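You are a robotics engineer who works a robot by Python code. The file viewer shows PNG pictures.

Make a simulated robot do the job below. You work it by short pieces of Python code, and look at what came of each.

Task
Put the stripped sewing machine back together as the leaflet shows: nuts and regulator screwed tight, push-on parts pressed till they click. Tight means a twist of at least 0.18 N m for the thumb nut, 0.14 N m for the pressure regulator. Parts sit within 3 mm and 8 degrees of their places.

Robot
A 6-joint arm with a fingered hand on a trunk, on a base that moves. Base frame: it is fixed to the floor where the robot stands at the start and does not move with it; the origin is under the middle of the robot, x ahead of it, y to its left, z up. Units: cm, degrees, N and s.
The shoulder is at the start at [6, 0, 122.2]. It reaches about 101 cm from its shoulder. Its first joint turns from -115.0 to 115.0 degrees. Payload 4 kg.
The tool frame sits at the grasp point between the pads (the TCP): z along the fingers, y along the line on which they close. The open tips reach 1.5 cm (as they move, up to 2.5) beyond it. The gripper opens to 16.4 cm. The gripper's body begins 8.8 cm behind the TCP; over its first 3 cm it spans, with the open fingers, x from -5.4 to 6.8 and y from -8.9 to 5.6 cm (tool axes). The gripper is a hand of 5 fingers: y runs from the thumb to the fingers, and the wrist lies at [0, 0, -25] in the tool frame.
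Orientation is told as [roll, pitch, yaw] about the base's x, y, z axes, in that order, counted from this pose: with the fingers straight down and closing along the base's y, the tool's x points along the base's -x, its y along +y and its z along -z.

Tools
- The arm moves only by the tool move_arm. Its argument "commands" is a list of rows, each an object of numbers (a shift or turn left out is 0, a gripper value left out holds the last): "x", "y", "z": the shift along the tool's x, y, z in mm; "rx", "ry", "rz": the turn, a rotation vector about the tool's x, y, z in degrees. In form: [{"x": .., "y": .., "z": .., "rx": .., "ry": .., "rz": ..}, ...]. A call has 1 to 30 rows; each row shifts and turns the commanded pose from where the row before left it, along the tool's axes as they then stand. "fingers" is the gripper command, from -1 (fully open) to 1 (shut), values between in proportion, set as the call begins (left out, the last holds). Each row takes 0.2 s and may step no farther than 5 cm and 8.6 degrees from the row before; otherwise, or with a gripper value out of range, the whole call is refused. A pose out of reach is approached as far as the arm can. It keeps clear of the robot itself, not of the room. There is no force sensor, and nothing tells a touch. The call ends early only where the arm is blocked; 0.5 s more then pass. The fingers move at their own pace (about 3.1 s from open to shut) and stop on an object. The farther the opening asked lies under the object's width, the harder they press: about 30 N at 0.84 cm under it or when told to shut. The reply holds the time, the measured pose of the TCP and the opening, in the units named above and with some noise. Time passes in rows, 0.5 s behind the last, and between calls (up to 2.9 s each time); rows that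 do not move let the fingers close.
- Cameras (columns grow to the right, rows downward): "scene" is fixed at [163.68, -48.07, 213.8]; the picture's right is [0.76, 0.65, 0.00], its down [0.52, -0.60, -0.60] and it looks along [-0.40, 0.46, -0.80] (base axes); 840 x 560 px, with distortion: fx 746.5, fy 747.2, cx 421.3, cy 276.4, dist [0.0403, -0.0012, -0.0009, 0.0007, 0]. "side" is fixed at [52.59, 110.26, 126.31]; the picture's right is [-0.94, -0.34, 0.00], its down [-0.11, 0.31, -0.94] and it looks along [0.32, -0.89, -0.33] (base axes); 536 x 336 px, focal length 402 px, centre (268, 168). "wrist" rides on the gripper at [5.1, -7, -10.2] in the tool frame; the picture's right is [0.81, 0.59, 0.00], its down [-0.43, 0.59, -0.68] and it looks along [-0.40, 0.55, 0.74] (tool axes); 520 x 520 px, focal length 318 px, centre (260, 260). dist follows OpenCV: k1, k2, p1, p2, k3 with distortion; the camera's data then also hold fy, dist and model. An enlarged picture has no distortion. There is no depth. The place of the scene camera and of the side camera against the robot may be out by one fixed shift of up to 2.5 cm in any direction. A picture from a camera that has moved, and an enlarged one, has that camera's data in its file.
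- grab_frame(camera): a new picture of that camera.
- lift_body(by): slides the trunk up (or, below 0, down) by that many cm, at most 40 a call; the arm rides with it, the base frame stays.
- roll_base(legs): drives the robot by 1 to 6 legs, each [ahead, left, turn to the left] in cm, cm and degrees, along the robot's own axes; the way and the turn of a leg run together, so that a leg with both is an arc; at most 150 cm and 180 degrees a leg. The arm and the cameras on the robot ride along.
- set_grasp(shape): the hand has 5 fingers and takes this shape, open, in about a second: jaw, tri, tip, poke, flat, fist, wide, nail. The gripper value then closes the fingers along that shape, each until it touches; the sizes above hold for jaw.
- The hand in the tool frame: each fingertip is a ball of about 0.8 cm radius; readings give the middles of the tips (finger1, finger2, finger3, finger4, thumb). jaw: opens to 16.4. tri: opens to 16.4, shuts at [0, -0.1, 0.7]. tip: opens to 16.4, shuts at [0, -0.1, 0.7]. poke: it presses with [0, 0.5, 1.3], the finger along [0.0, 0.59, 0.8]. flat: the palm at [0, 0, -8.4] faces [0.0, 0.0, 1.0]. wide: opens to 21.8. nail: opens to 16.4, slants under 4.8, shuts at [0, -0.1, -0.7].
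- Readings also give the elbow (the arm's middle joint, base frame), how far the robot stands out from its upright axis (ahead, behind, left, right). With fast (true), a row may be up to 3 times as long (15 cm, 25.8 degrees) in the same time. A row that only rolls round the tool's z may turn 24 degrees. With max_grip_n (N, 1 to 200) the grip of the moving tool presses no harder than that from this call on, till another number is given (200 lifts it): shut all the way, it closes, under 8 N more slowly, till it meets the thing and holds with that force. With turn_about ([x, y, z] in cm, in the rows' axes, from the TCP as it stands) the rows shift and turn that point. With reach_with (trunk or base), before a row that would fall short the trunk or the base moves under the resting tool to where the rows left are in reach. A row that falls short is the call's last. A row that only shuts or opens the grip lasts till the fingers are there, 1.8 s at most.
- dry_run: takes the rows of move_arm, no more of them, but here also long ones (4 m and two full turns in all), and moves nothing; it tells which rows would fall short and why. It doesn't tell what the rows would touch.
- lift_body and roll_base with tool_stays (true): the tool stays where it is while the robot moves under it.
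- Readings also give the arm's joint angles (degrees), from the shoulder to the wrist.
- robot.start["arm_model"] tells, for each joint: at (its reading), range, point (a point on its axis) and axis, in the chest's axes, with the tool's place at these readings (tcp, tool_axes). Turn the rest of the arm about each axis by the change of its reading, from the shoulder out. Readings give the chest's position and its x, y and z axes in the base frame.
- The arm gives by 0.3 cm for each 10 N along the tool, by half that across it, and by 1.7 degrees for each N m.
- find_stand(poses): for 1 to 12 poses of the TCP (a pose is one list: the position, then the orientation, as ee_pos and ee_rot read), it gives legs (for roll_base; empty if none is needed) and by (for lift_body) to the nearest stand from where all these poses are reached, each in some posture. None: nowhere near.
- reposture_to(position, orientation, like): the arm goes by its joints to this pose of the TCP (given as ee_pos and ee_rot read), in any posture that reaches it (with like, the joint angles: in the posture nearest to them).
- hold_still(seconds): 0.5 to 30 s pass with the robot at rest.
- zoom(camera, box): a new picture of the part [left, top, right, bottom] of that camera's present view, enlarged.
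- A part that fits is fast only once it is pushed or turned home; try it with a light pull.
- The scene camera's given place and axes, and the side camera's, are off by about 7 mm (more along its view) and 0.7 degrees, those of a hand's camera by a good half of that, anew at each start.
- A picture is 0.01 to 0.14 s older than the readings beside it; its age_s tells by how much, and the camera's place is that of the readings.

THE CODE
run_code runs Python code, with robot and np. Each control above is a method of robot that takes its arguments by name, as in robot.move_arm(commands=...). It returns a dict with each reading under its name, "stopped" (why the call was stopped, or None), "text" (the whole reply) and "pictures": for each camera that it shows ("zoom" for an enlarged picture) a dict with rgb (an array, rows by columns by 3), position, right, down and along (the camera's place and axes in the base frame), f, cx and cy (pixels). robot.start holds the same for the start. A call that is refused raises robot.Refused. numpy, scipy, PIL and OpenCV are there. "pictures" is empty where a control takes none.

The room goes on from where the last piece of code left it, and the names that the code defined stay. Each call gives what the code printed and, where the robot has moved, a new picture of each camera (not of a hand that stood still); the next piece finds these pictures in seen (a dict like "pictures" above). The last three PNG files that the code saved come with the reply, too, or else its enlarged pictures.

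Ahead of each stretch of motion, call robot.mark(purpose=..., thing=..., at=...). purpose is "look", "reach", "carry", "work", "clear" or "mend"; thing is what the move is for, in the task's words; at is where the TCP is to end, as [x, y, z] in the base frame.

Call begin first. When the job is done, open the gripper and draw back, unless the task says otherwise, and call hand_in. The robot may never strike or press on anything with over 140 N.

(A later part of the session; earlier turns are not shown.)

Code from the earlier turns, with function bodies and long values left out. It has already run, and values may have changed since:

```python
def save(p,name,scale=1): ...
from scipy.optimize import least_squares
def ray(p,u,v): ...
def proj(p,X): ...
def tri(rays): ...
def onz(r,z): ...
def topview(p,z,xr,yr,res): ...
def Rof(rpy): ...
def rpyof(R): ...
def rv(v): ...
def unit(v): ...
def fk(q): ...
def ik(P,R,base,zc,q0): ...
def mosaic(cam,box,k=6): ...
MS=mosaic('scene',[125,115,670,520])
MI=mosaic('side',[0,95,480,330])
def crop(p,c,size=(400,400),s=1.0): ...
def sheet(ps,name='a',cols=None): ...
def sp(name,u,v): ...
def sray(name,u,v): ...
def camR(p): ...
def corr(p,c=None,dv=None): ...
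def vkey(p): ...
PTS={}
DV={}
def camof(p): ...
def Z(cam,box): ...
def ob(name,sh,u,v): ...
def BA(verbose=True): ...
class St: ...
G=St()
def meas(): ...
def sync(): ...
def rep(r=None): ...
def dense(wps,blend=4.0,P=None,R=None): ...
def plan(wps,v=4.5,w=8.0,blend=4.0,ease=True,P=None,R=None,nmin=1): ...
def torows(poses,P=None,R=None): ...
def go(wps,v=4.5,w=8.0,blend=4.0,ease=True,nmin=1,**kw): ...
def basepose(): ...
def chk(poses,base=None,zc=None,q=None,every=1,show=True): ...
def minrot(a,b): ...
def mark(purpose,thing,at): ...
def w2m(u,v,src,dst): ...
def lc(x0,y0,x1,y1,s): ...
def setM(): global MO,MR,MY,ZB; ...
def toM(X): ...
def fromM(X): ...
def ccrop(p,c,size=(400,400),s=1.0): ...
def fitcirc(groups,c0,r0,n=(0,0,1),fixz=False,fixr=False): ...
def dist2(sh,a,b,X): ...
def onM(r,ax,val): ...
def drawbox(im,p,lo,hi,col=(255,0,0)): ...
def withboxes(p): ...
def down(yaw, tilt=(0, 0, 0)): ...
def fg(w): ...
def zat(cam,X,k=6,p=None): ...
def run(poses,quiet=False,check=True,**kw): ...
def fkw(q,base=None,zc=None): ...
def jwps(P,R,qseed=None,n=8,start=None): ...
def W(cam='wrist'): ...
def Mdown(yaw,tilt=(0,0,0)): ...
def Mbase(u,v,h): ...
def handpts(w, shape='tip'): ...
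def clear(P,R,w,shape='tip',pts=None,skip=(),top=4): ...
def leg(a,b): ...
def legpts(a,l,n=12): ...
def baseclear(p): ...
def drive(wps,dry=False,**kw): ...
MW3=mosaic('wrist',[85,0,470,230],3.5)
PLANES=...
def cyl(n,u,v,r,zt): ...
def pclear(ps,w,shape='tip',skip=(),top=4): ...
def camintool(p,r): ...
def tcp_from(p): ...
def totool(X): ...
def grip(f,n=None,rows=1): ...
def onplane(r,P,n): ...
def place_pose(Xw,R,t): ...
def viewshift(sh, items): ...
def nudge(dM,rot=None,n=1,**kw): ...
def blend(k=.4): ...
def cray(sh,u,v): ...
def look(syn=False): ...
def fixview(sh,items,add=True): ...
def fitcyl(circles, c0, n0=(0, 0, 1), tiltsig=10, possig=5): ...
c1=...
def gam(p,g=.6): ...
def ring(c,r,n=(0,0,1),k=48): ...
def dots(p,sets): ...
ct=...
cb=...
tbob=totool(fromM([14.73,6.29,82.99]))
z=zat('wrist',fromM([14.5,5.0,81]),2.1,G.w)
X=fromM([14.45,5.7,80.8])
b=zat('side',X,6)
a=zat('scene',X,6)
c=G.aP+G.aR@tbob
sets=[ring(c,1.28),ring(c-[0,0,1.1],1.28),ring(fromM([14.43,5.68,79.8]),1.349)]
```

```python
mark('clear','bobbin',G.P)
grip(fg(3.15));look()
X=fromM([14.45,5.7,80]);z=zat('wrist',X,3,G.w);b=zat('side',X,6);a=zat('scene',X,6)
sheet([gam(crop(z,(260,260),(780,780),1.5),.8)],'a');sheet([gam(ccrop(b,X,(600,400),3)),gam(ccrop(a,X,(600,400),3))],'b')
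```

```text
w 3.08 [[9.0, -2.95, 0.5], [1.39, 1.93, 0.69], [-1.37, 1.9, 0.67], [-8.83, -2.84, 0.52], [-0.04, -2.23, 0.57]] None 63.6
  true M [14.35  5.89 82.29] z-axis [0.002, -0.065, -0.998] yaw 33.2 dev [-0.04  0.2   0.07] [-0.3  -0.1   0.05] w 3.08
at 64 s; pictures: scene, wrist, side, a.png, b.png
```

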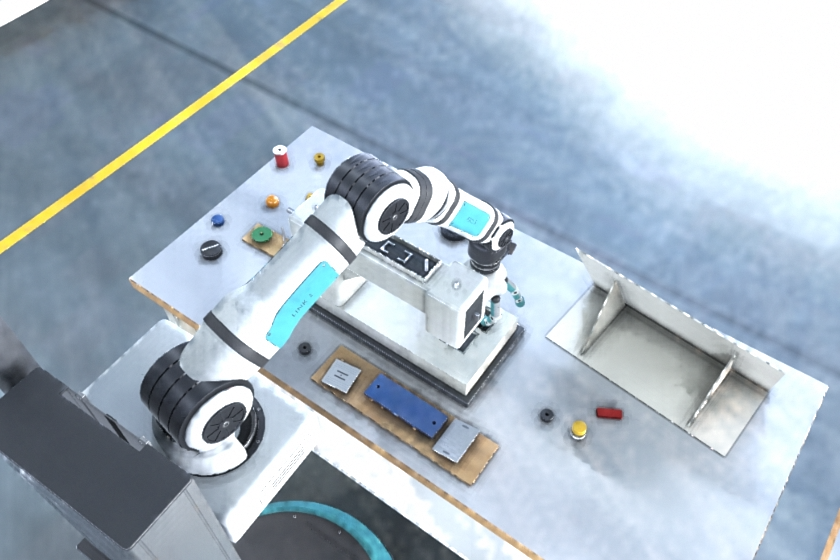

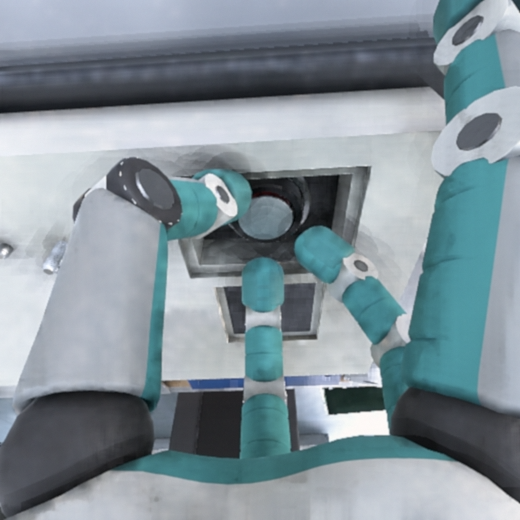

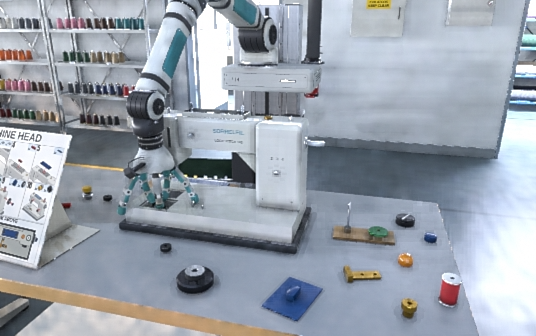

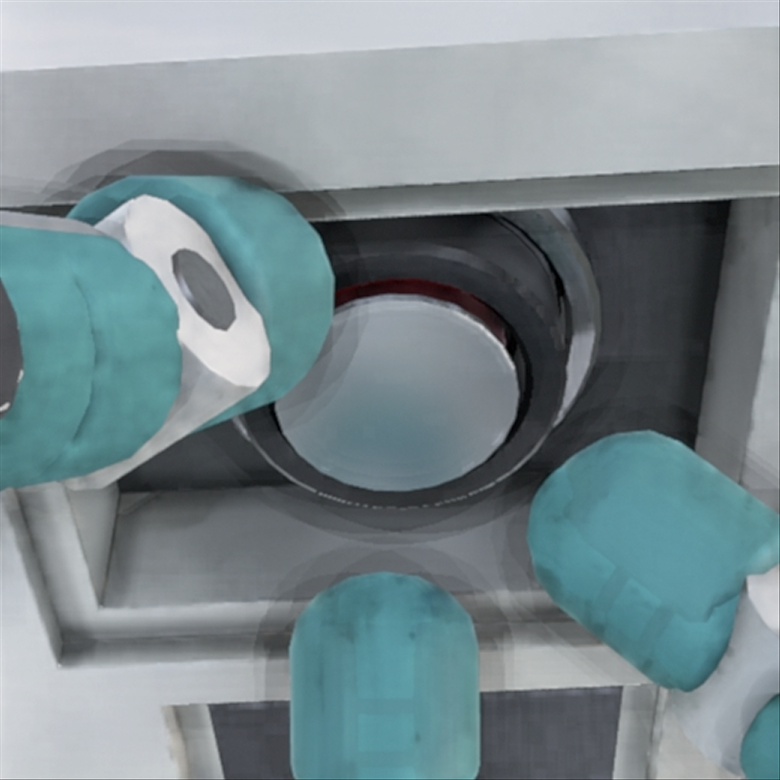

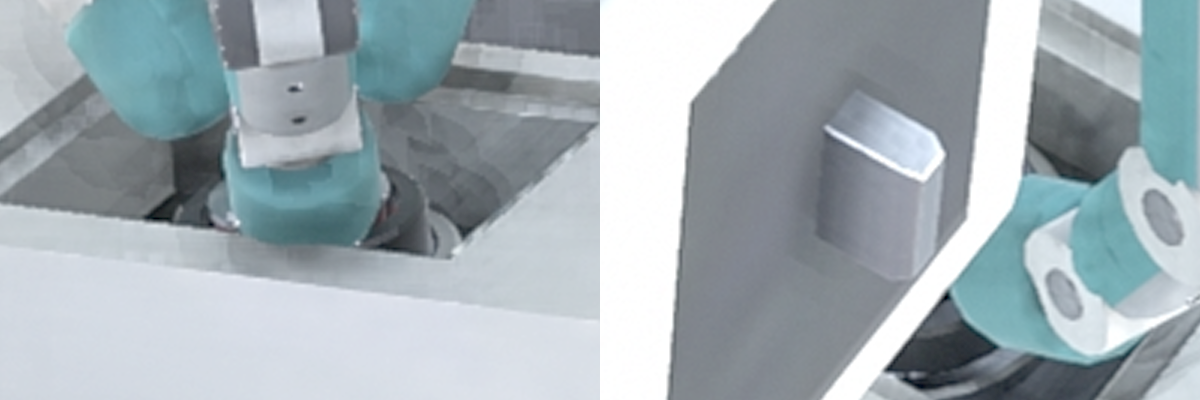

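```python
sheet([gam(ccrop(MS,fromM([8.7,-22,76]),(500,450),3),.8),gam(ccrop(MS,fromM([-3,-18,76]),(500,450),3),.8),gam(ccrop(MS,fromM([26,-23,76]),(500,450),2.5),.8)],'a')
sheet([gam(ccrop(MI,fromM([-1.7,-21,76.8]),(700,300),3.5),1),gam(ccrop(MW3,fromM([26,-19,76.8]),(700,300),1),.8)],'b')
```

```text
at 64 s; pictures: a.png, b.png
```

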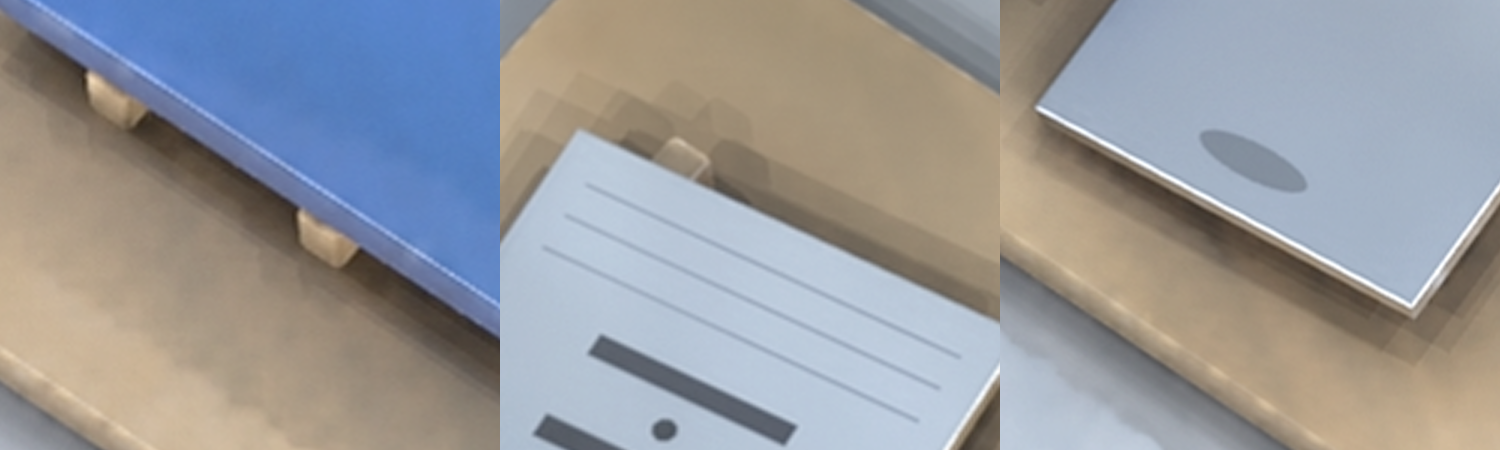

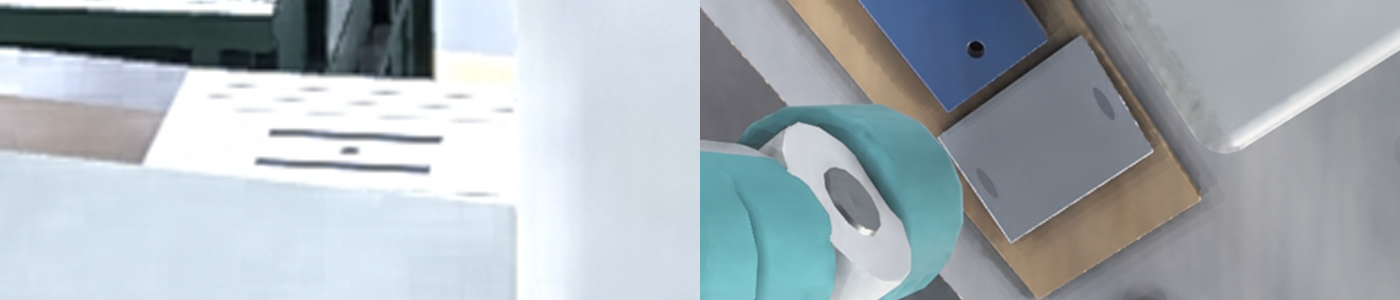

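```python
ob('npC','a',664,430);ob('npC','b',349,151);ob('np3','b',189,71)
PLANES[[i for i,p in enumerate(PLANES) if 'np1' in p][0]].append('npC')
_ba=BA
def BA2():
    global BA
    _ba();setM();print(MO,round(MY,3),round(ZB,3))
BA2()
for n in ['np1','np2','np3','np4','npC','sp1','sp2','sp3','sp4','cv3','cv4','cvH1','cvH2','bd3','slFL','slBL','slBR','slFR','npFL','npFR','npBL','npBR']: print(n,toM(PTS[n]),end='; ')
print()
zb=PTS['bd3'][2]
print([toM(onz(cray('a',*uv),zb)) for uv in[(89,103),(128,130),(300,241),(340,267)]])
print([toM(onz(cray('a',*uv),76.45)) for uv in[(676,138),(710,156),(87,70),(298,207)]])
print({k[1:]:v for k,v in DV.items()}.values())
```

```text
rms 0.60 {'scene': array([ 0.15,  1.14,  1.37,  0.6 , -0.  ,  0.18]), 'side': array([-0.3 ,  0.82,  1.24, -0.03, -0.05, -0.22]), 'wrist': array([-0.12, -0.07, -0.14, -0.19,  0.02,  0.44])} []
[99.28 21.83  0.  ] 5.262 80.992
np1 [ -5.1  -18.5   76.79]; np2 [ -4.17 -24.42  76.79]; np3 [  1.71 -23.51  76.79]; np4 [  0.87 -17.63  76.79]; npC [ -1.7  -21.02  76.8 ]; sp1 [ 22.87 -15.08  75.96]; sp2 [ 22.87 -23.25  76.03]; sp3 [ 28.63 -23.21  77.42]; sp4 [ 28.7  -15.09  77.37]; cv3 [ 21.82 -21.7   77.15]; cv4 [ 21.78 -16.11  77.15]; cvH1 [  6.28 -18.85  77.15]; cvH2 [ 20.3  -18.9   77.16]; bd3 [ 32.99 -24.71  75.55]; slFL [18.62  8.75 80.99]; slBL [18.61  2.69 81.  ]; slBR [10.33  2.66 81.  ]; slFR [10.43  8.74 80.99]; npFL [17.5   1.85 80.99]; npFR [11.42  1.82 80.99]; npBL [17.51 -4.22 81.01]; npBR [11.45 -4.25 81.  ]; 
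[array([  6.11, -21.65,  75.55]), array([  6.68, -21.67,  75.55]), array([  9.12, -21.65,  75.55]), array([  9.68, -21.65,  75.55])]
[array([ -4.25, -17.77,  76.45]), array([ -3.77, -17.73,  76.45]), array([  6.17, -21.69,  76.45]), array([  9.16, -21.68,  76.45])]
dict_values([array([ 0.02,  0.  ,  0.  ,  0.02, -0.06, -0.07]), array([-0.01,  0.  , -0.01,  0.07,  0.02,  0.08]), array([ 0.02, -0.  , -0.02,  0.07, -0.04,  0.04]), array([-0.01,  0.01,  0.07, -0.04, -0.09, -0.01]), array([-0.02,  0.02, -0.01,  0.04,  0.03,  0.05]), array([-0.05, -0.01, -0.11,  0.05,  0.03, -0.03]), array([-0.  ,  0.1 , -0.02,  0.04,  0.01, -0.02]), array([ 0.07, -0.11,  0.07, -0.08, -0.05,  0.04]), array([ 0.  , -0.02,  0.  ,  0.01, -0.02, -0.07])])
at 64 s; pictures: none, as the robot has not moved
```

```python
blend(.3)
Rs=Mdown(90)
ps=plan([(G.P+MR@[0,1,2.5],None,1),(fromM([14.5,10,92]),None,4),(fromM([15,9,112]),Mdown(48),7),(fromM([29,-19,111]),Mdown(85),9),(fromM([28.6,-19.15,90]),Rs,6),(fromM([28.5,-19.15,79.3]),Rs)])
if min(pclear(ps[1:],7.9,'tip'),9)>.5:
    mark('reach','slide plate',fromM([28.5,-19.15,77.55]));run(ps,fingers=fg(7.9));look();print(G.r['fingertips'])
    z=zat('wrist',fromM([26,-19.2,76.6]),1.7,G.w);sheet([crop(z,(260,260),(1040,1040),2)],'a')
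```

```text
20 rows, ikerr 0.00 q end [ 37.  48.   0. 120.  -0.  12.  55.] min [11.  9.  0. 75. -1. 12. 54.] max [ 38.  56.   0. 126.  -0.  65. 138.] [(0.4, 'splate', 'thumb', 19), (1.66, 'cover', 'thumb', 19), (1.7, 'head', 'f3', 0), (1.96, 'bed', 'f1', 19)]
at 64 s; pictures: none, as the robot has not moved
```

```python
mark('reach','slide plate',fromM([28.5,-19.15,77.55]));run(ps,fingers=fg(7.9));look();print(G.r['fingertips'])
z=zat('wrist',fromM([26,-19.2,76.6]),1.5,G.w);sheet([crop(z,(260,260),(1040,1040),2)],'a')
```

```text
t 68.2 pos [129.16   5.3   79.39] rot [0.0, 0.1, -85.4] w 7.92 err [-0.25 -0.07  0.09] [ 0.1   0.01 -0.66] q [37.2, 47.6, 0.0, 120.0, 0.2, 12.2, 54.9] stop None
  true M [ 28.16 -19.39  79.18] z-axis [-0.001, 0.001, -1.0] yaw 89.4 dev [-0.34 -0.24 -0.12] [ 0.05  0.05 -0.59] w 7.92
[[11.06, -3.57, -0.95], [2.81, 3.78, 0.62], [-2.84, 3.83, 0.74], [-11.2, -3.58, -1.04], [0.02, -4.85, 0.72]]
at 68 s; pictures: scene, wrist, side, a.png
```

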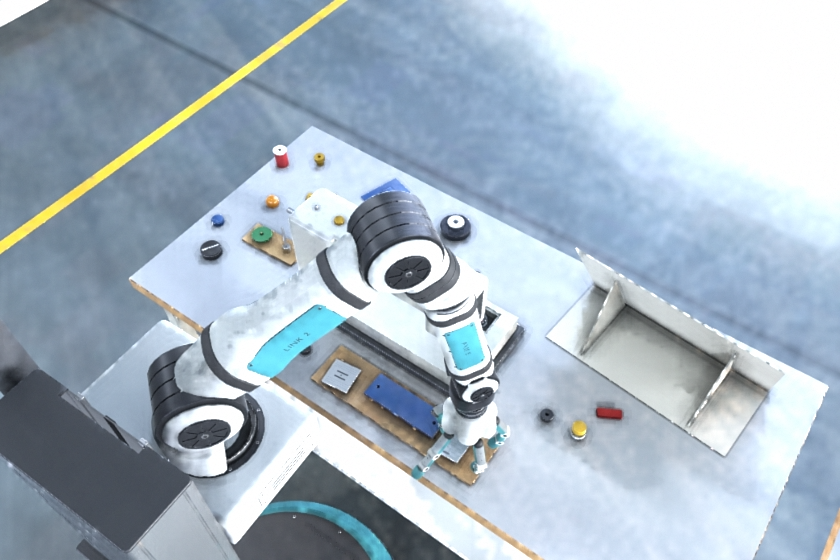

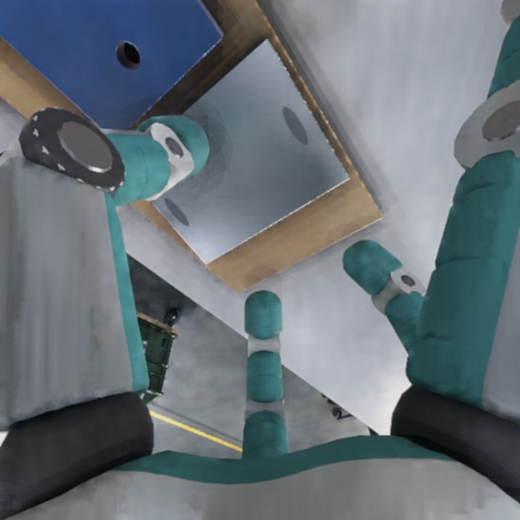

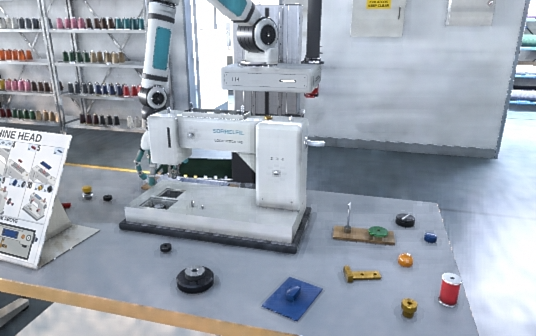

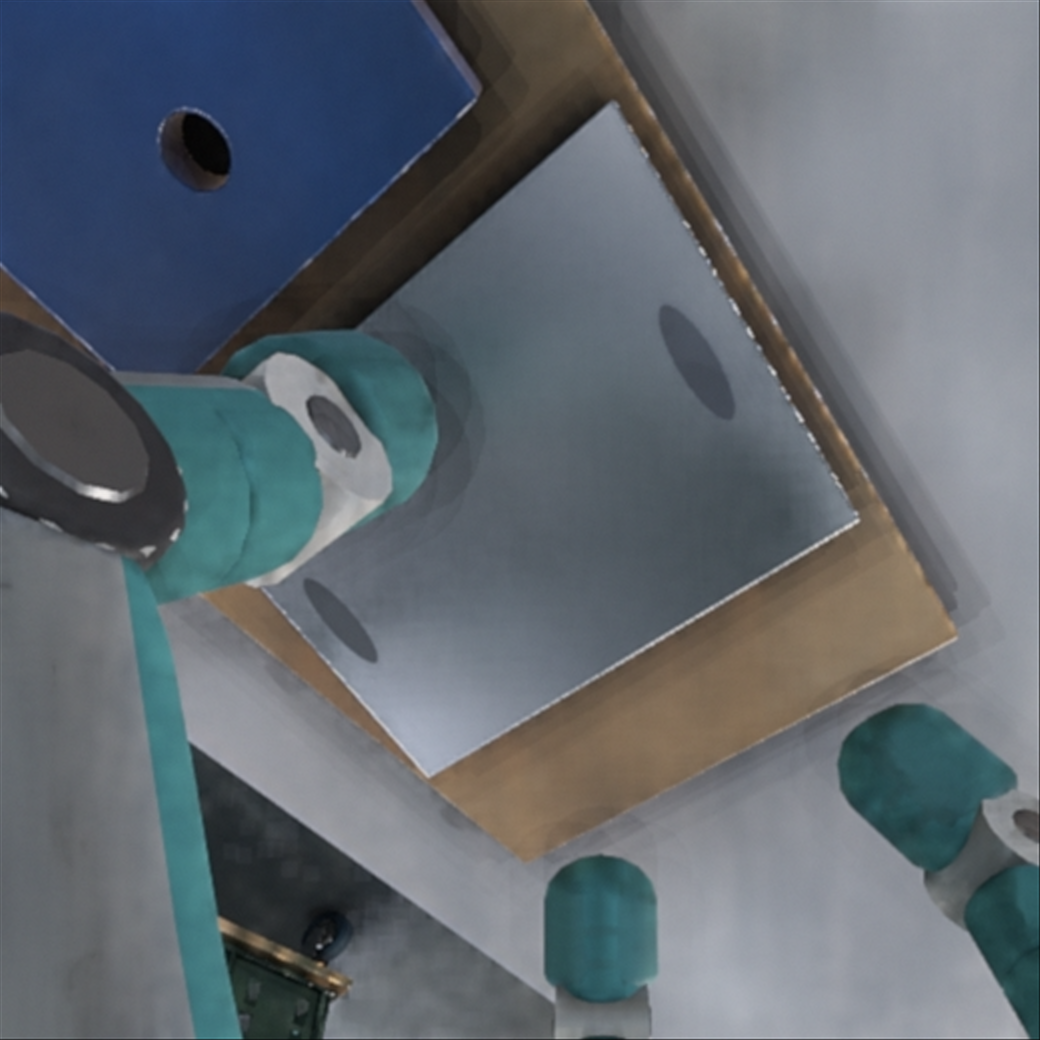

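```python
for n,a in [('sp1',(613,101)),('sp4',(859,520)),('sp3',(429,777)),('cv4',(476,98)),('cvH2',(195,149)),('bd4',(957,637)),('bd3',(528,862))]: ob(n,'a',*a)
BA2()
for n in ['sp1','sp2','sp3','sp4','cv3','cv4','cvH1','cvH2','bd3','bd4']: print(n,toM(PTS[n]),end='; ')
print()
fixview('a',[('cv4',(476,98)),('cvH2',(195,149)),('bd4',(957,637)),('bd3',(528,862))],add=False)
print(toM(G.aP+G.aR@G.r['fingertips'][4]))
```

```text
rms 0.60 {'scene': array([0.09, 1.14, 1.39, 0.58, 0.01, 0.22]), 'side': array([-0.36,  0.84,  1.28, -0.02, -0.01, -0.21]), 'wrist': array([-0.11, -0.04, -0.11, -0.16,  0.01,  0.46])} []
[99.28 21.79  0.  ] 5.224 80.978
sp1 [ 22.86 -15.06  75.92]; sp2 [ 22.87 -23.25  76.02]; sp3 [ 28.62 -23.22  77.43]; sp4 [ 28.69 -15.07  77.33]; cv3 [ 21.82 -21.7   77.15]; cv4 [ 21.79 -16.13  77.15]; cvH1 [  6.29 -18.85  77.15]; cvH2 [ 20.3  -18.9   77.16]; bd3 [ 32.98 -24.7   75.54]; bd4 [ 32.95 -14.83  75.54]; 
  view shift M [0.05 0.03 0.03] res 0.004
  tcp [ 28.23 -19.3   79.21] dev [-0.29 -0.21 -0.09]
[ 23.38 -19.24  78.49]
at 68 s; pictures: none, as the robot has not moved
```

```python
blend(.8)
th=np.array(G.r['fingertips'][4]);P1=place_pose(fromM([23.85,-19.15,76.88]),Rs,th)
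mark('work','slide plate',P1+MR@[1.1,0,.1])
ps=plan([(P1+[0,0,.5],Rs,.3),(P1,Rs)],v=.7,ease=False)+[(P1,Rs)]+[(P1+MR@np.array([1.1,0,.1])*t,Rs) for t in(.25,.5,.75,1)]
run(ps);look();print(G.r['fingertips'])
z=zat('wrist',fromM([26.5,-19.2,76.6]),1.4,G.w);sheet([crop(z,(260,260),(1040,1040),2)],'a')
```

```text
t 70.3 pos [130.59   5.62  78.02] rot [-0.5, -0.1, -84.9] w 7.91 err [-0.11  0.2   0.32] [-0.14  0.49 -0.16] q [38.7, 50.5, 0.0, 116.7, 1.9, 13.0, 51.2] stop None
  true M [ 29.53 -18.99  77.88] z-axis [-0.01, 0.001, -1.0] yaw 90.0 dev [-0.27  0.18  0.18] [ 0.04  0.55 -0.03] w 7.91
[[11.06, -3.57, -0.95], [2.81, 3.78, 0.62], [-2.84, 3.83, 0.74], [-11.2, -3.58, -1.04], [-0.03, -4.9, 0.66]]
at 70 s; pictures: scene, wrist, side, a.png
```

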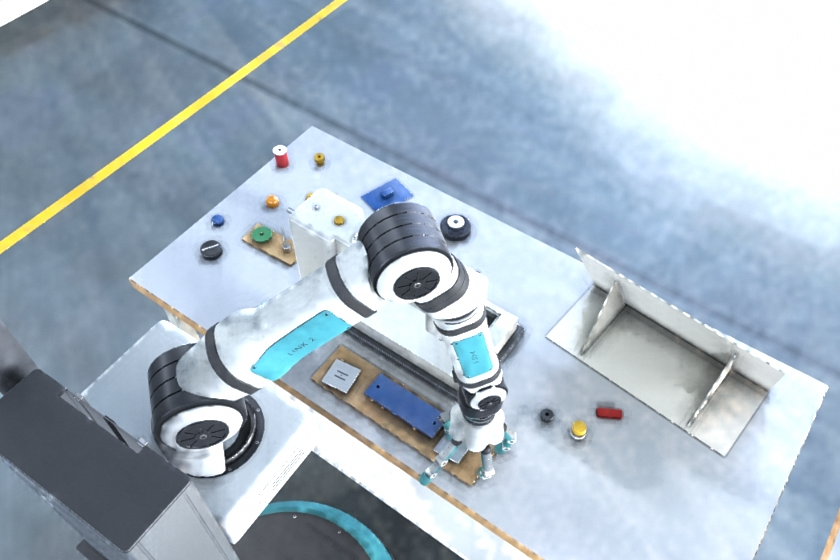

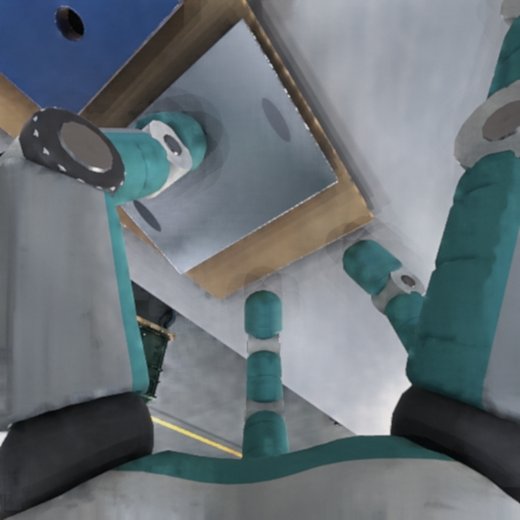

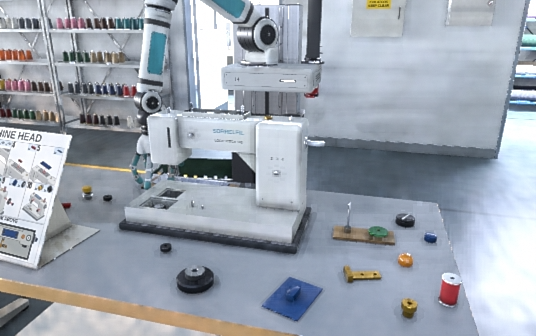

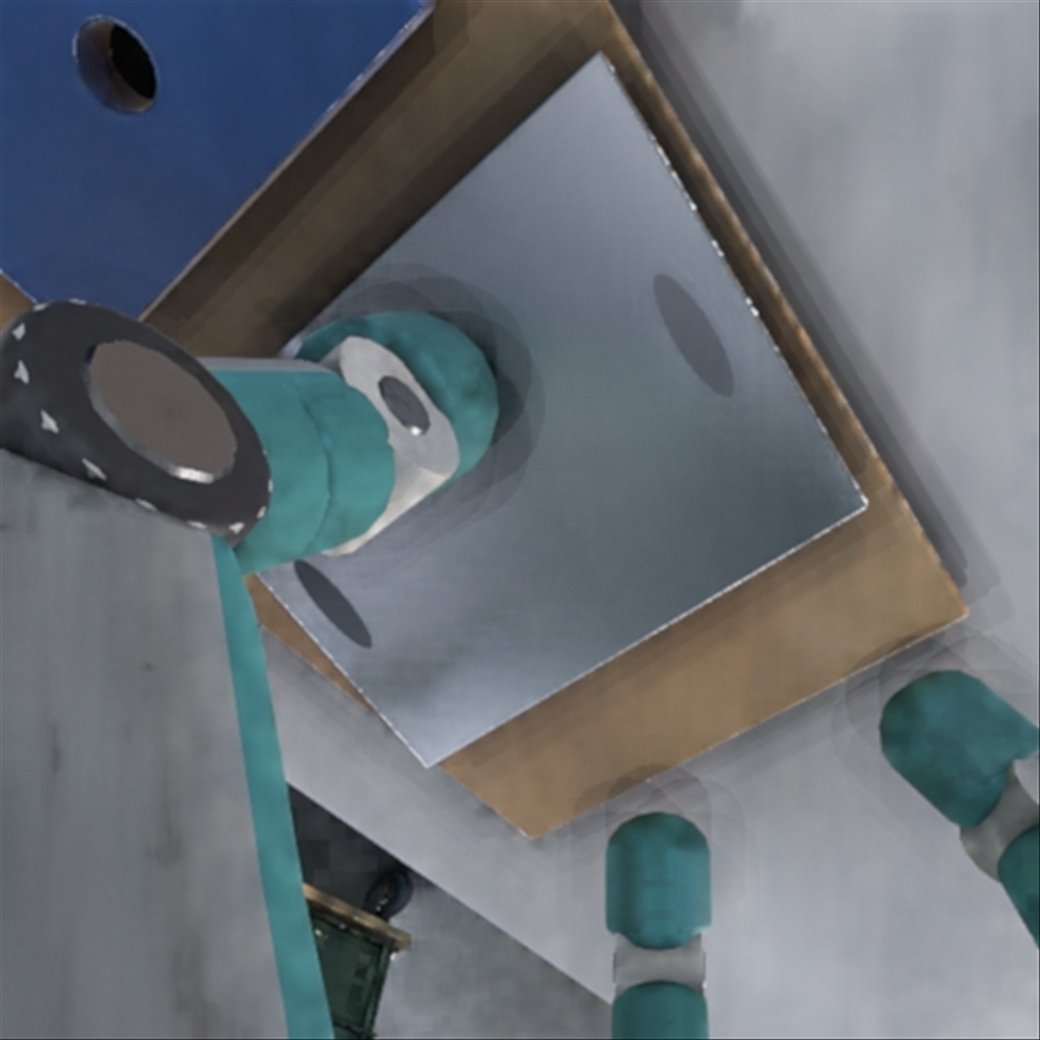

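```python
fixview('a',[('cvH2',(116,64)),('bd4',(967,615)),('bd3',(533,839))],add=False)
def fitrect(sh_items,c0,R0_,dims,pri=(3,20)):
    # items: (sheet,uv,(sx,sy)) corners of a rectangle
    rs=[(cray(sh,*uv),np.array([k[0]*dims[0]/2,k[1]*dims[1]/2,0])) for sh,uv,k in sh_items]
    def f(x):
        R=rv(x[3:])@R0_;return np.r_[np.concatenate([np.cross(x[:3]+R@k-o,d)/.02 for (o,d),k in rs]),(x[:3]-c0)/pri[0],x[3:]/pri[1]]
    s=least_squares(f,np.r_[c0,0,0,0]);R=rv(s.x[3:])@R0_;n=R[:,2]@MR;e=R[:,0]@MR
    print('  rect c',toM(s.x[:3]),'normal',n.round(3).tolist(),'yaw %.2f'%np.degrees(np.arctan2(e[1],e[0])),'res %.3f'%(np.abs(s.fun[:-6]).max()*.02));return s.x[:3],R
print(toM(onz(cray('a',602,52),75.92)))
c,R=fitrect([('a',(602,52),(-1,1)),('a',(868,507),(1,1)),('a',(428,767),(1,-1))],fromM([26.3,-19.15,76.8]),MR@rv([0,-16,0]),(5.97,8.17))
print(toM(c+R@[-2.985,4.085,0]),toM(c+R@[-2.985,-4.085,0]))
```

```text
view shift M [ 0.08 -0.03 -0.05] res 0.02
  tcp [ 29.61 -19.02  77.83] dev [-0.19  0.15  0.13]
[ 23.15 -15.04  75.92]
  rect c [ 26.02 -19.13  76.73] normal [-0.271, -0.001, 0.963] yaw -0.13 res 0.000
[ 23.15 -15.04  75.93] [ 23.14 -23.21  75.92]
at 70 s; pictures: none, as the robot has not moved
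```

```python
nudge([.8,0,.05],n=4);look();print(G.r['fingertips'])
z=zat('wrist',fromM([27,-19.2,76.6]),1.35,G.w);sheet([crop(z,(260,260),(1040,1040),2)],'a')
```

```text
true M [ 30.16 -18.9   78.09] z-axis [-0.011, -0.0, -1.0] yaw 90.0 dev [-0.44  0.27  0.34] [-0.03  0.66 -0.06] w 7.91
[[11.06, -3.57, -0.95], [2.81, 3.78, 0.62], [-2.84, 3.83, 0.74], [-11.2, -3.58, -1.04], [0.01, -4.74, 0.66]]
at 72 s; pictures: scene, wrist, side, a.png
```

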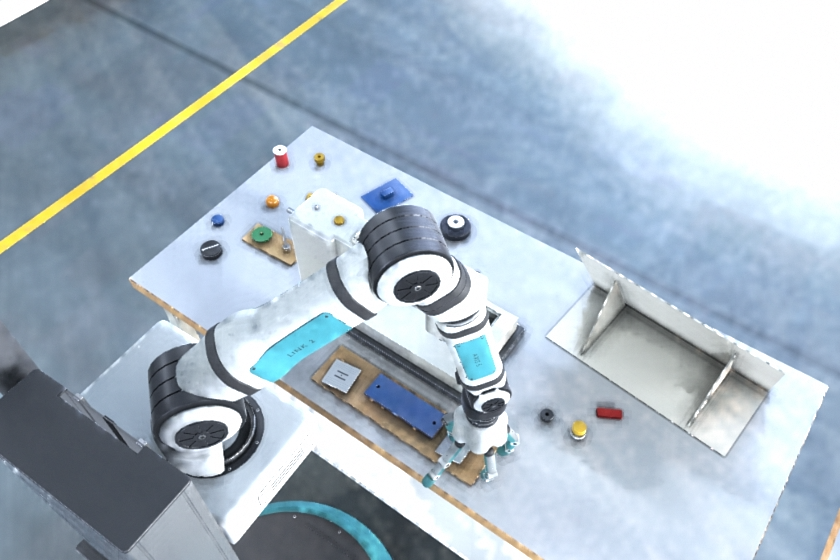

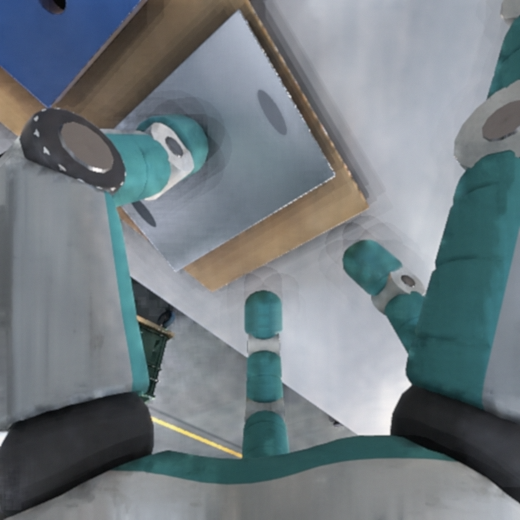

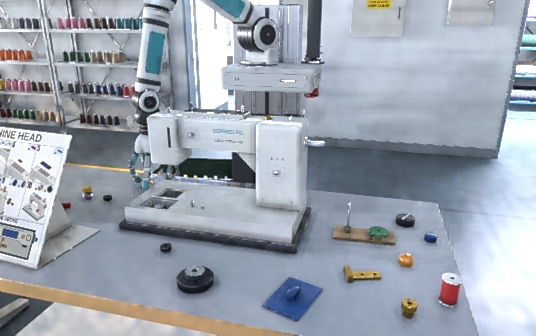

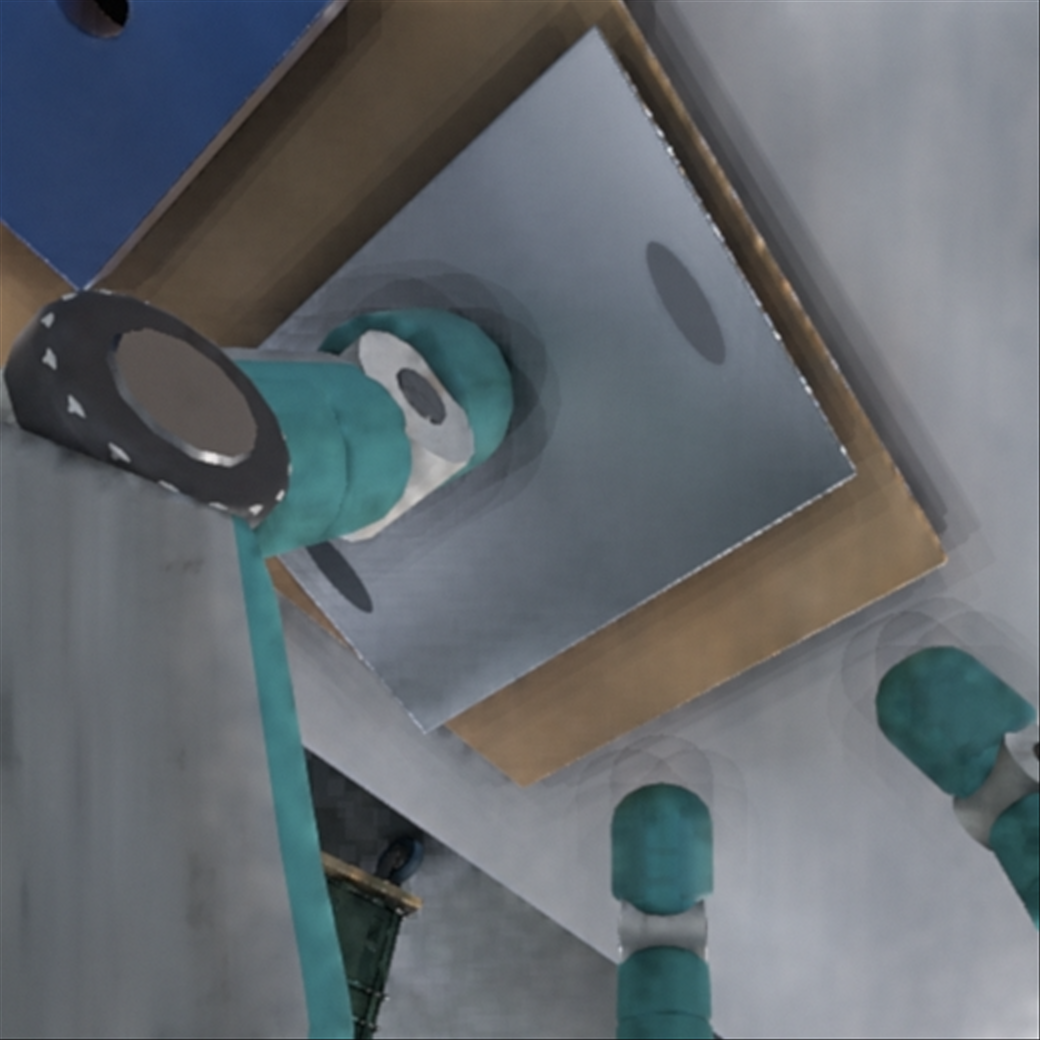

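```python
fixview('a',[('cv3',(83,289)),('bd4',(946,562)),('bd3',(526,788))],add=False)
print(toM(onz(cray('a',595,27),75.92)))
c,R=fitrect([('a',(595,27),(-1,1)),('a',(856,473),(1,1)),('a',(425,733),(1,-1))],fromM([26.3,-19.15,76.8]),MR@rv([0,-16,0]),(5.97,8.17))
print(toM(c+R@[-2.985,4.085,0]),toM(c+R@[-2.985,-4.085,0]),'thumb',toM(G.aP+G.aR@G.r['fingertips'][4]),(G.aP+G.aR@G.r['fingertips'][4]-c)@R)
```

```text
view shift M [ 0.12 -0.21 -0.14] res 0.039
  tcp [ 30.29 -19.1   77.96] dev [-0.31  0.06  0.21]
[ 23.58 -15.12  75.92]
  rect c [ 26.4  -19.2   76.85] normal [-0.301, 0.012, 0.954] yaw -0.13 res 0.010
[ 23.58 -15.11  75.91] [ 23.53 -23.28  75.99] thumb [ 25.54 -19.09  77.35] [-0.67  0.1   0.74]
at 72 s; pictures: none, as the robot has not moved
```

```python
mark('reach','slide plate',fromM([27.1,-19.2,77.4]))
P1=G.P+MR@[.18,0,.02]
ps=[(P1,Rs),(P1,Rs)]+plan([(P1+MR@[-.15,0,1.0],Rs,.3),(fromM([27.5,-19.2,79.1]),Rs)],v=.5,P=P1,R=Rs,ease=False)
run(ps);look()
z=zat('wrist',fromM([26.5,-19.2,76.6]),1.35,G.w);sheet([crop(z,(260,260),(1040,1040),2)],'a')
```

```text
t 74.1 pos [128.35   5.33  79.32] rot [0.1, 0.1, -84.9] w 7.83 err [-0.06  0.15  0.22] [ 0.11 -0.09 -0.16] q [36.1, 47.5, 0.0, 120.4, 0.0, 12.0, 55.8] stop None
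  true M [ 27.36 -18.88  79.22] z-axis [0.002, 0.0, -1.0] yaw 90.0 dev [-0.14  0.32  0.12] [ 0.02 -0.11 -0.09] w 7.83
at 74 s; pictures: scene, wrist, side, a.png
```

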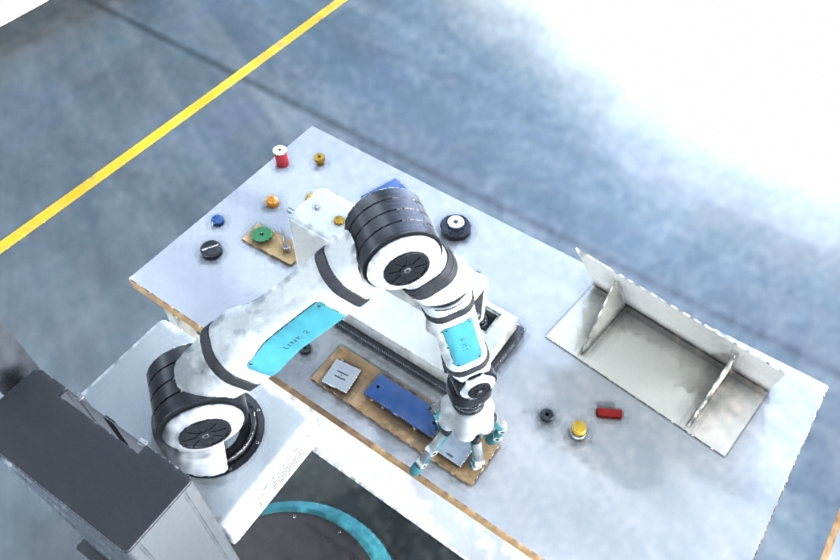

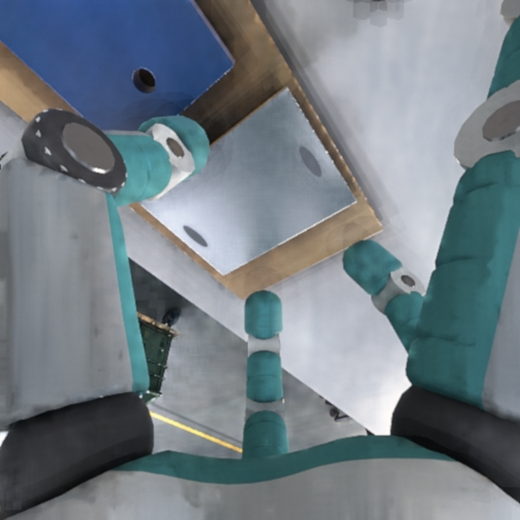

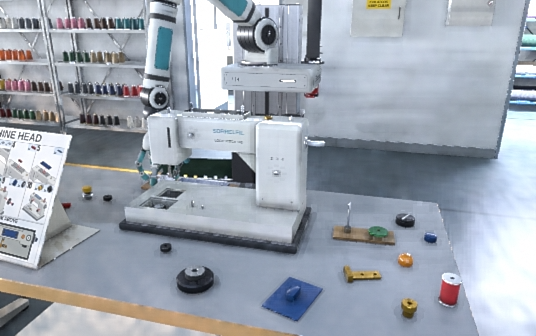

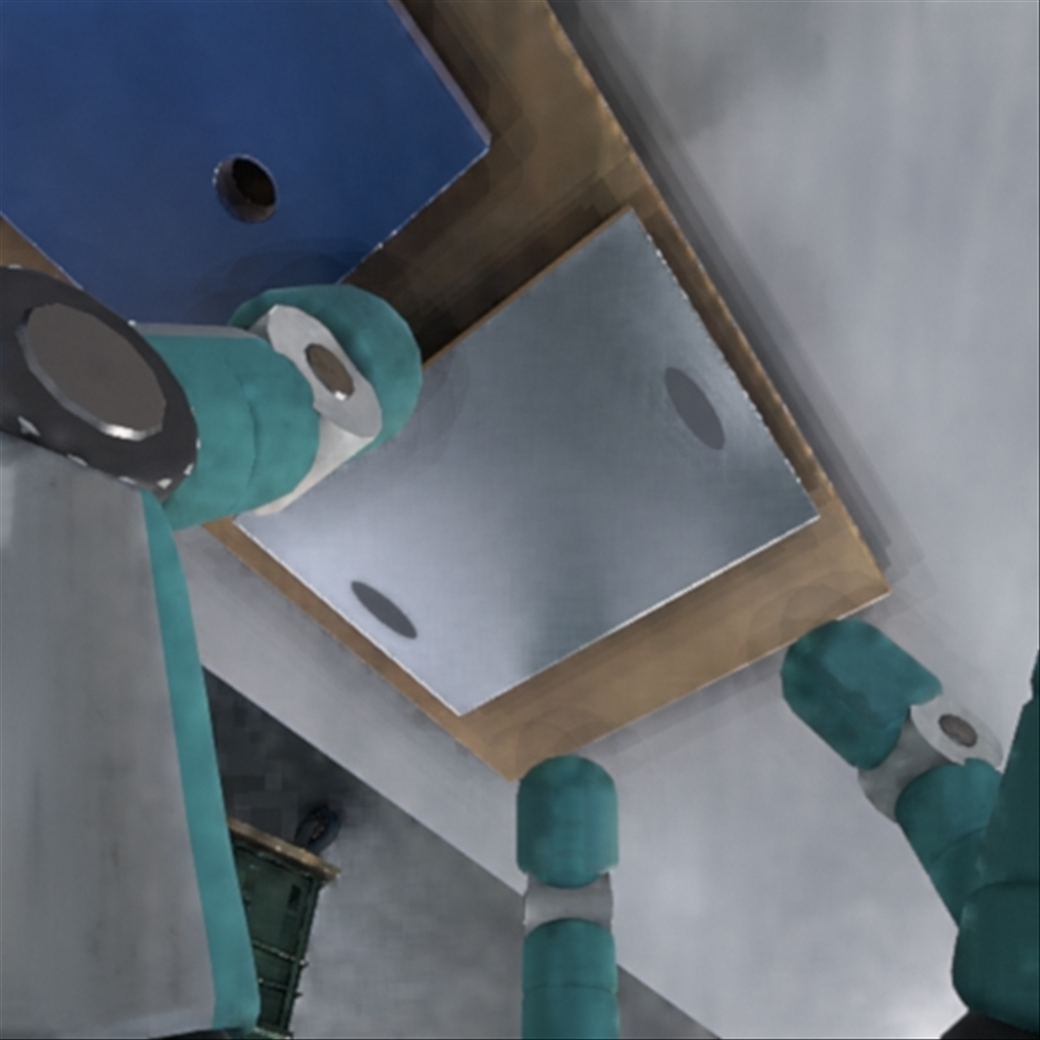

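```python
fixview('a',[('cv4',(488,148)),('cvH2',(245,188)),('bd4',(890,592)),('bd3',(512,781))],add=False)
c,R=fitrect([('a',(632,211),(-1,1)),('a',(819,517),(1,1)),('a',(461,715),(1,-1)),('a',(234,521),(-1,-1))],fromM([26.5,-19.15,76.8]),MR,(5.97,8.17))
print([toM(onz(cray('a',*uv),76.79)) for uv in[(632,211),(819,517),(461,715),(234,521)]]);print(G.r['fingertips'])
```

```text
view shift M [ 0.07 -0.18  0.  ] res 0.009
  tcp [ 27.43 -19.06  79.22] dev [-0.07  0.14  0.12]
  rect c [ 26.55 -19.2   76.75] normal [0.0, 0.004, 1.0] yaw -0.10 res 0.008
[array([ 23.56, -15.1 ,  76.79]), array([ 29.51, -15.12,  76.79]), array([ 29.52, -23.27,  76.79]), array([ 23.56, -23.27,  76.79])]
[[11.06, -3.57, -0.95], [2.81, 3.78, 0.62], [-2.84, 3.83, 0.74], [-11.2, -3.58, -1.04], [-0.03, -4.64, 0.72]]
at 74 s; pictures: none, as the robot has not moved
```

```python
blend(.9)
th=np.array([0,-4.7,.72]);T=lambda u,z:place_pose(fromM([u,-19.2,z]),Rs,th)
ps=[(T(22.72,78.0),Rs),(T(22.7,77.55),Rs),(T(22.65,77.3),Rs),(T(22.4,77.3),Rs),(T(22.15,77.3),Rs),(T(21.95,77.3),Rs),(T(21.95,77.3),Rs),(T(22.22,77.1),Rs),(T(22.24,76.7),Rs)]
run(ps);look();print(G.r['fingertips'])
z=zat('wrist',fromM([26.3,-19.2,76.6]),1.25,G.w);sheet([crop(z,(260,260),(1040,1040),2)],'a')
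```

```text
t 76.2 pos [127.68   5.23  77.7 ] rot [-0.1, 0.0, -84.3] w 7.92 err [-0.17  0.1   0.28] [-0.01  0.1   0.44] q [35.4, 50.1, 0.0, 119.8, 0.1, 10.1, 55.8] stop None
  true M [ 26.71 -19.11  77.58] z-axis [-0.002, -0.002, -1.0] yaw 90.5 dev [-0.23  0.09  0.16] [-0.09  0.09  0.43] w 7.92
[[11.06, -3.57, -0.95], [2.81, 3.78, 0.62], [-2.84, 3.83, 0.74], [-11.2, -3.58, -1.04], [-0.05, -4.7, 0.62]]
at 76 s; pictures: scene, wrist, side, a.png
```

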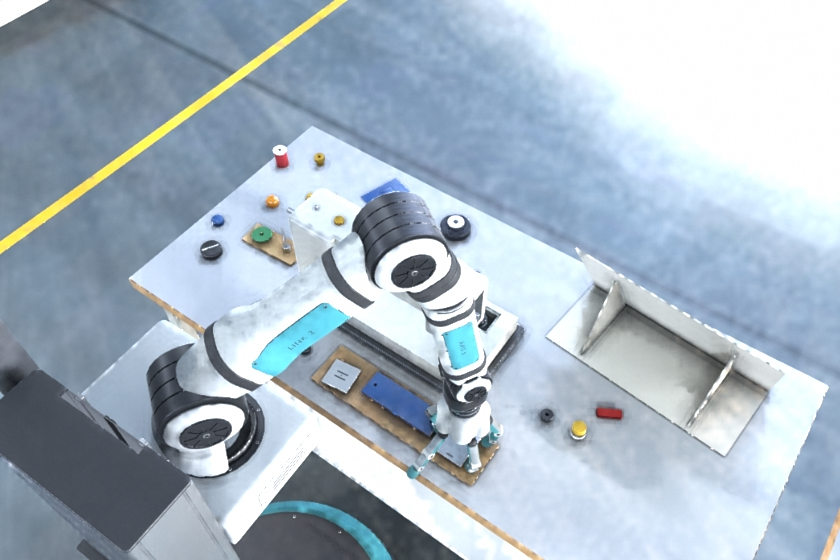

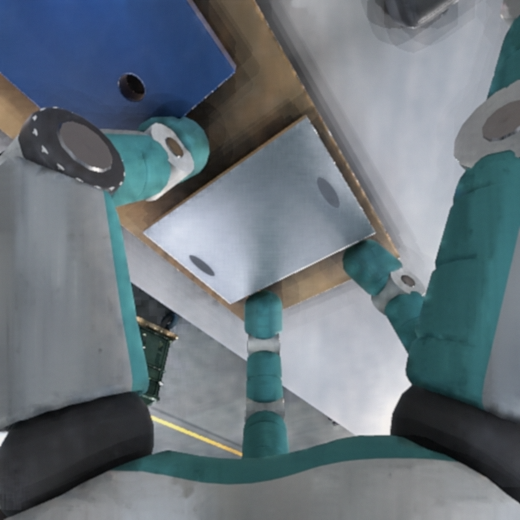

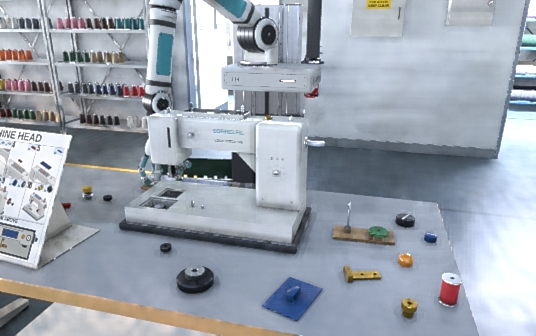

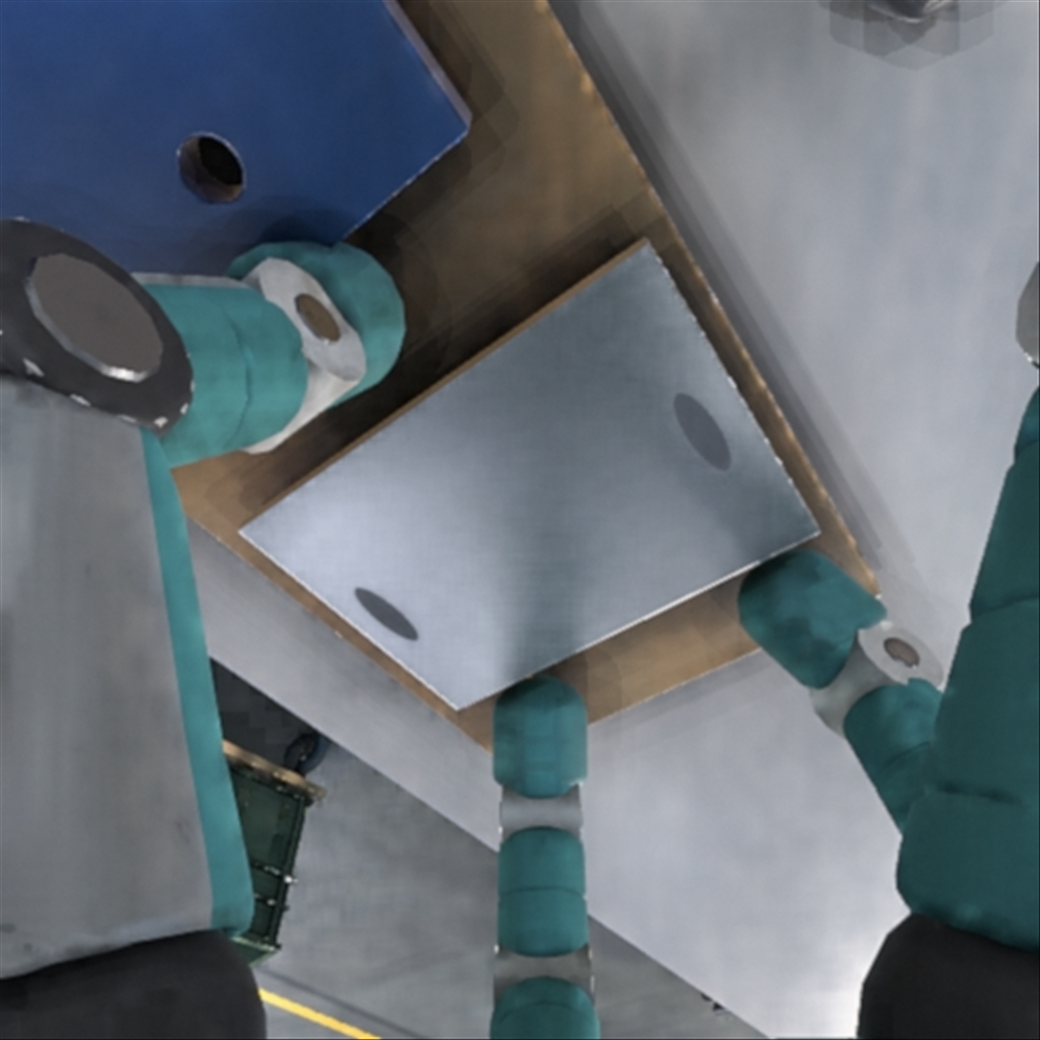

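```python
c,R=fitrect([('a',(648,243),(-1,1)),('a',(820,534),(1,1)),('a',(457,710),(1,-1)),('a',(238,532),(-1,-1))],fromM([26.5,-19.15,76.8]),MR,(5.96,8.16))
print(totool(c),(G.aR.T@R).round(3).tolist())
print('cover corner',toM(onz(cray('a',466,132),77.15)),'hole',toM(onz(cray('a',210,167),77.15)))
```

```text
rect c [ 26.43 -19.08  76.91] normal [-0.002, 0.001, 1.0] yaw -0.11 res 0.014
[ 0.04 -0.28  0.67] [[-0.01, 1.0, -0.0], [1.0, 0.01, -0.003], [-0.003, -0.0, -1.0]]
cover corner [ 20.99 -16.06  77.15] hole [ 19.46 -18.82  77.15]
at 76 s; pictures: none, as the robot has not moved
```

```python
nudge([.1,0,-.1])
grip(fg(6.15),12,rows=2)
mark('carry','slide plate',fromM([14.5,5.3,82.8]))
go([(G.P+MR@[.2,0,2.2],None)],v=.8,ease=False,quiet=True);look();print(G.r['fingertips'])
z=zat('wrist',G.aP-[.5,0,.7],1.3,G.w);sheet([crop(z,(260,260),(1040,1040),2)],'a')
```

```text
w 6.49 [[9.86, -3.16, 0.0], [2.18, 3.17, 0.65], [-2.17, 3.1, 0.63], [-9.66, -3.11, 0.16], [-0.04, -4.03, 0.64]] None 79.1
  true M [ 27.13 -19.13  79.45] z-axis [-0.001, 0.004, -1.0] yaw 90.3 dev [-0.11  0.06 -0.07] [0.25 0.08 0.31] w 6.5
[[9.03, -2.97, 0.47], [2.32, 3.11, 0.57], [-2.17, 3.1, 0.63], [-9.66, -3.11, 0.16], [-0.04, -4.03, 0.64]]
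at 80 s; pictures: scene, wrist, side, a.png
```

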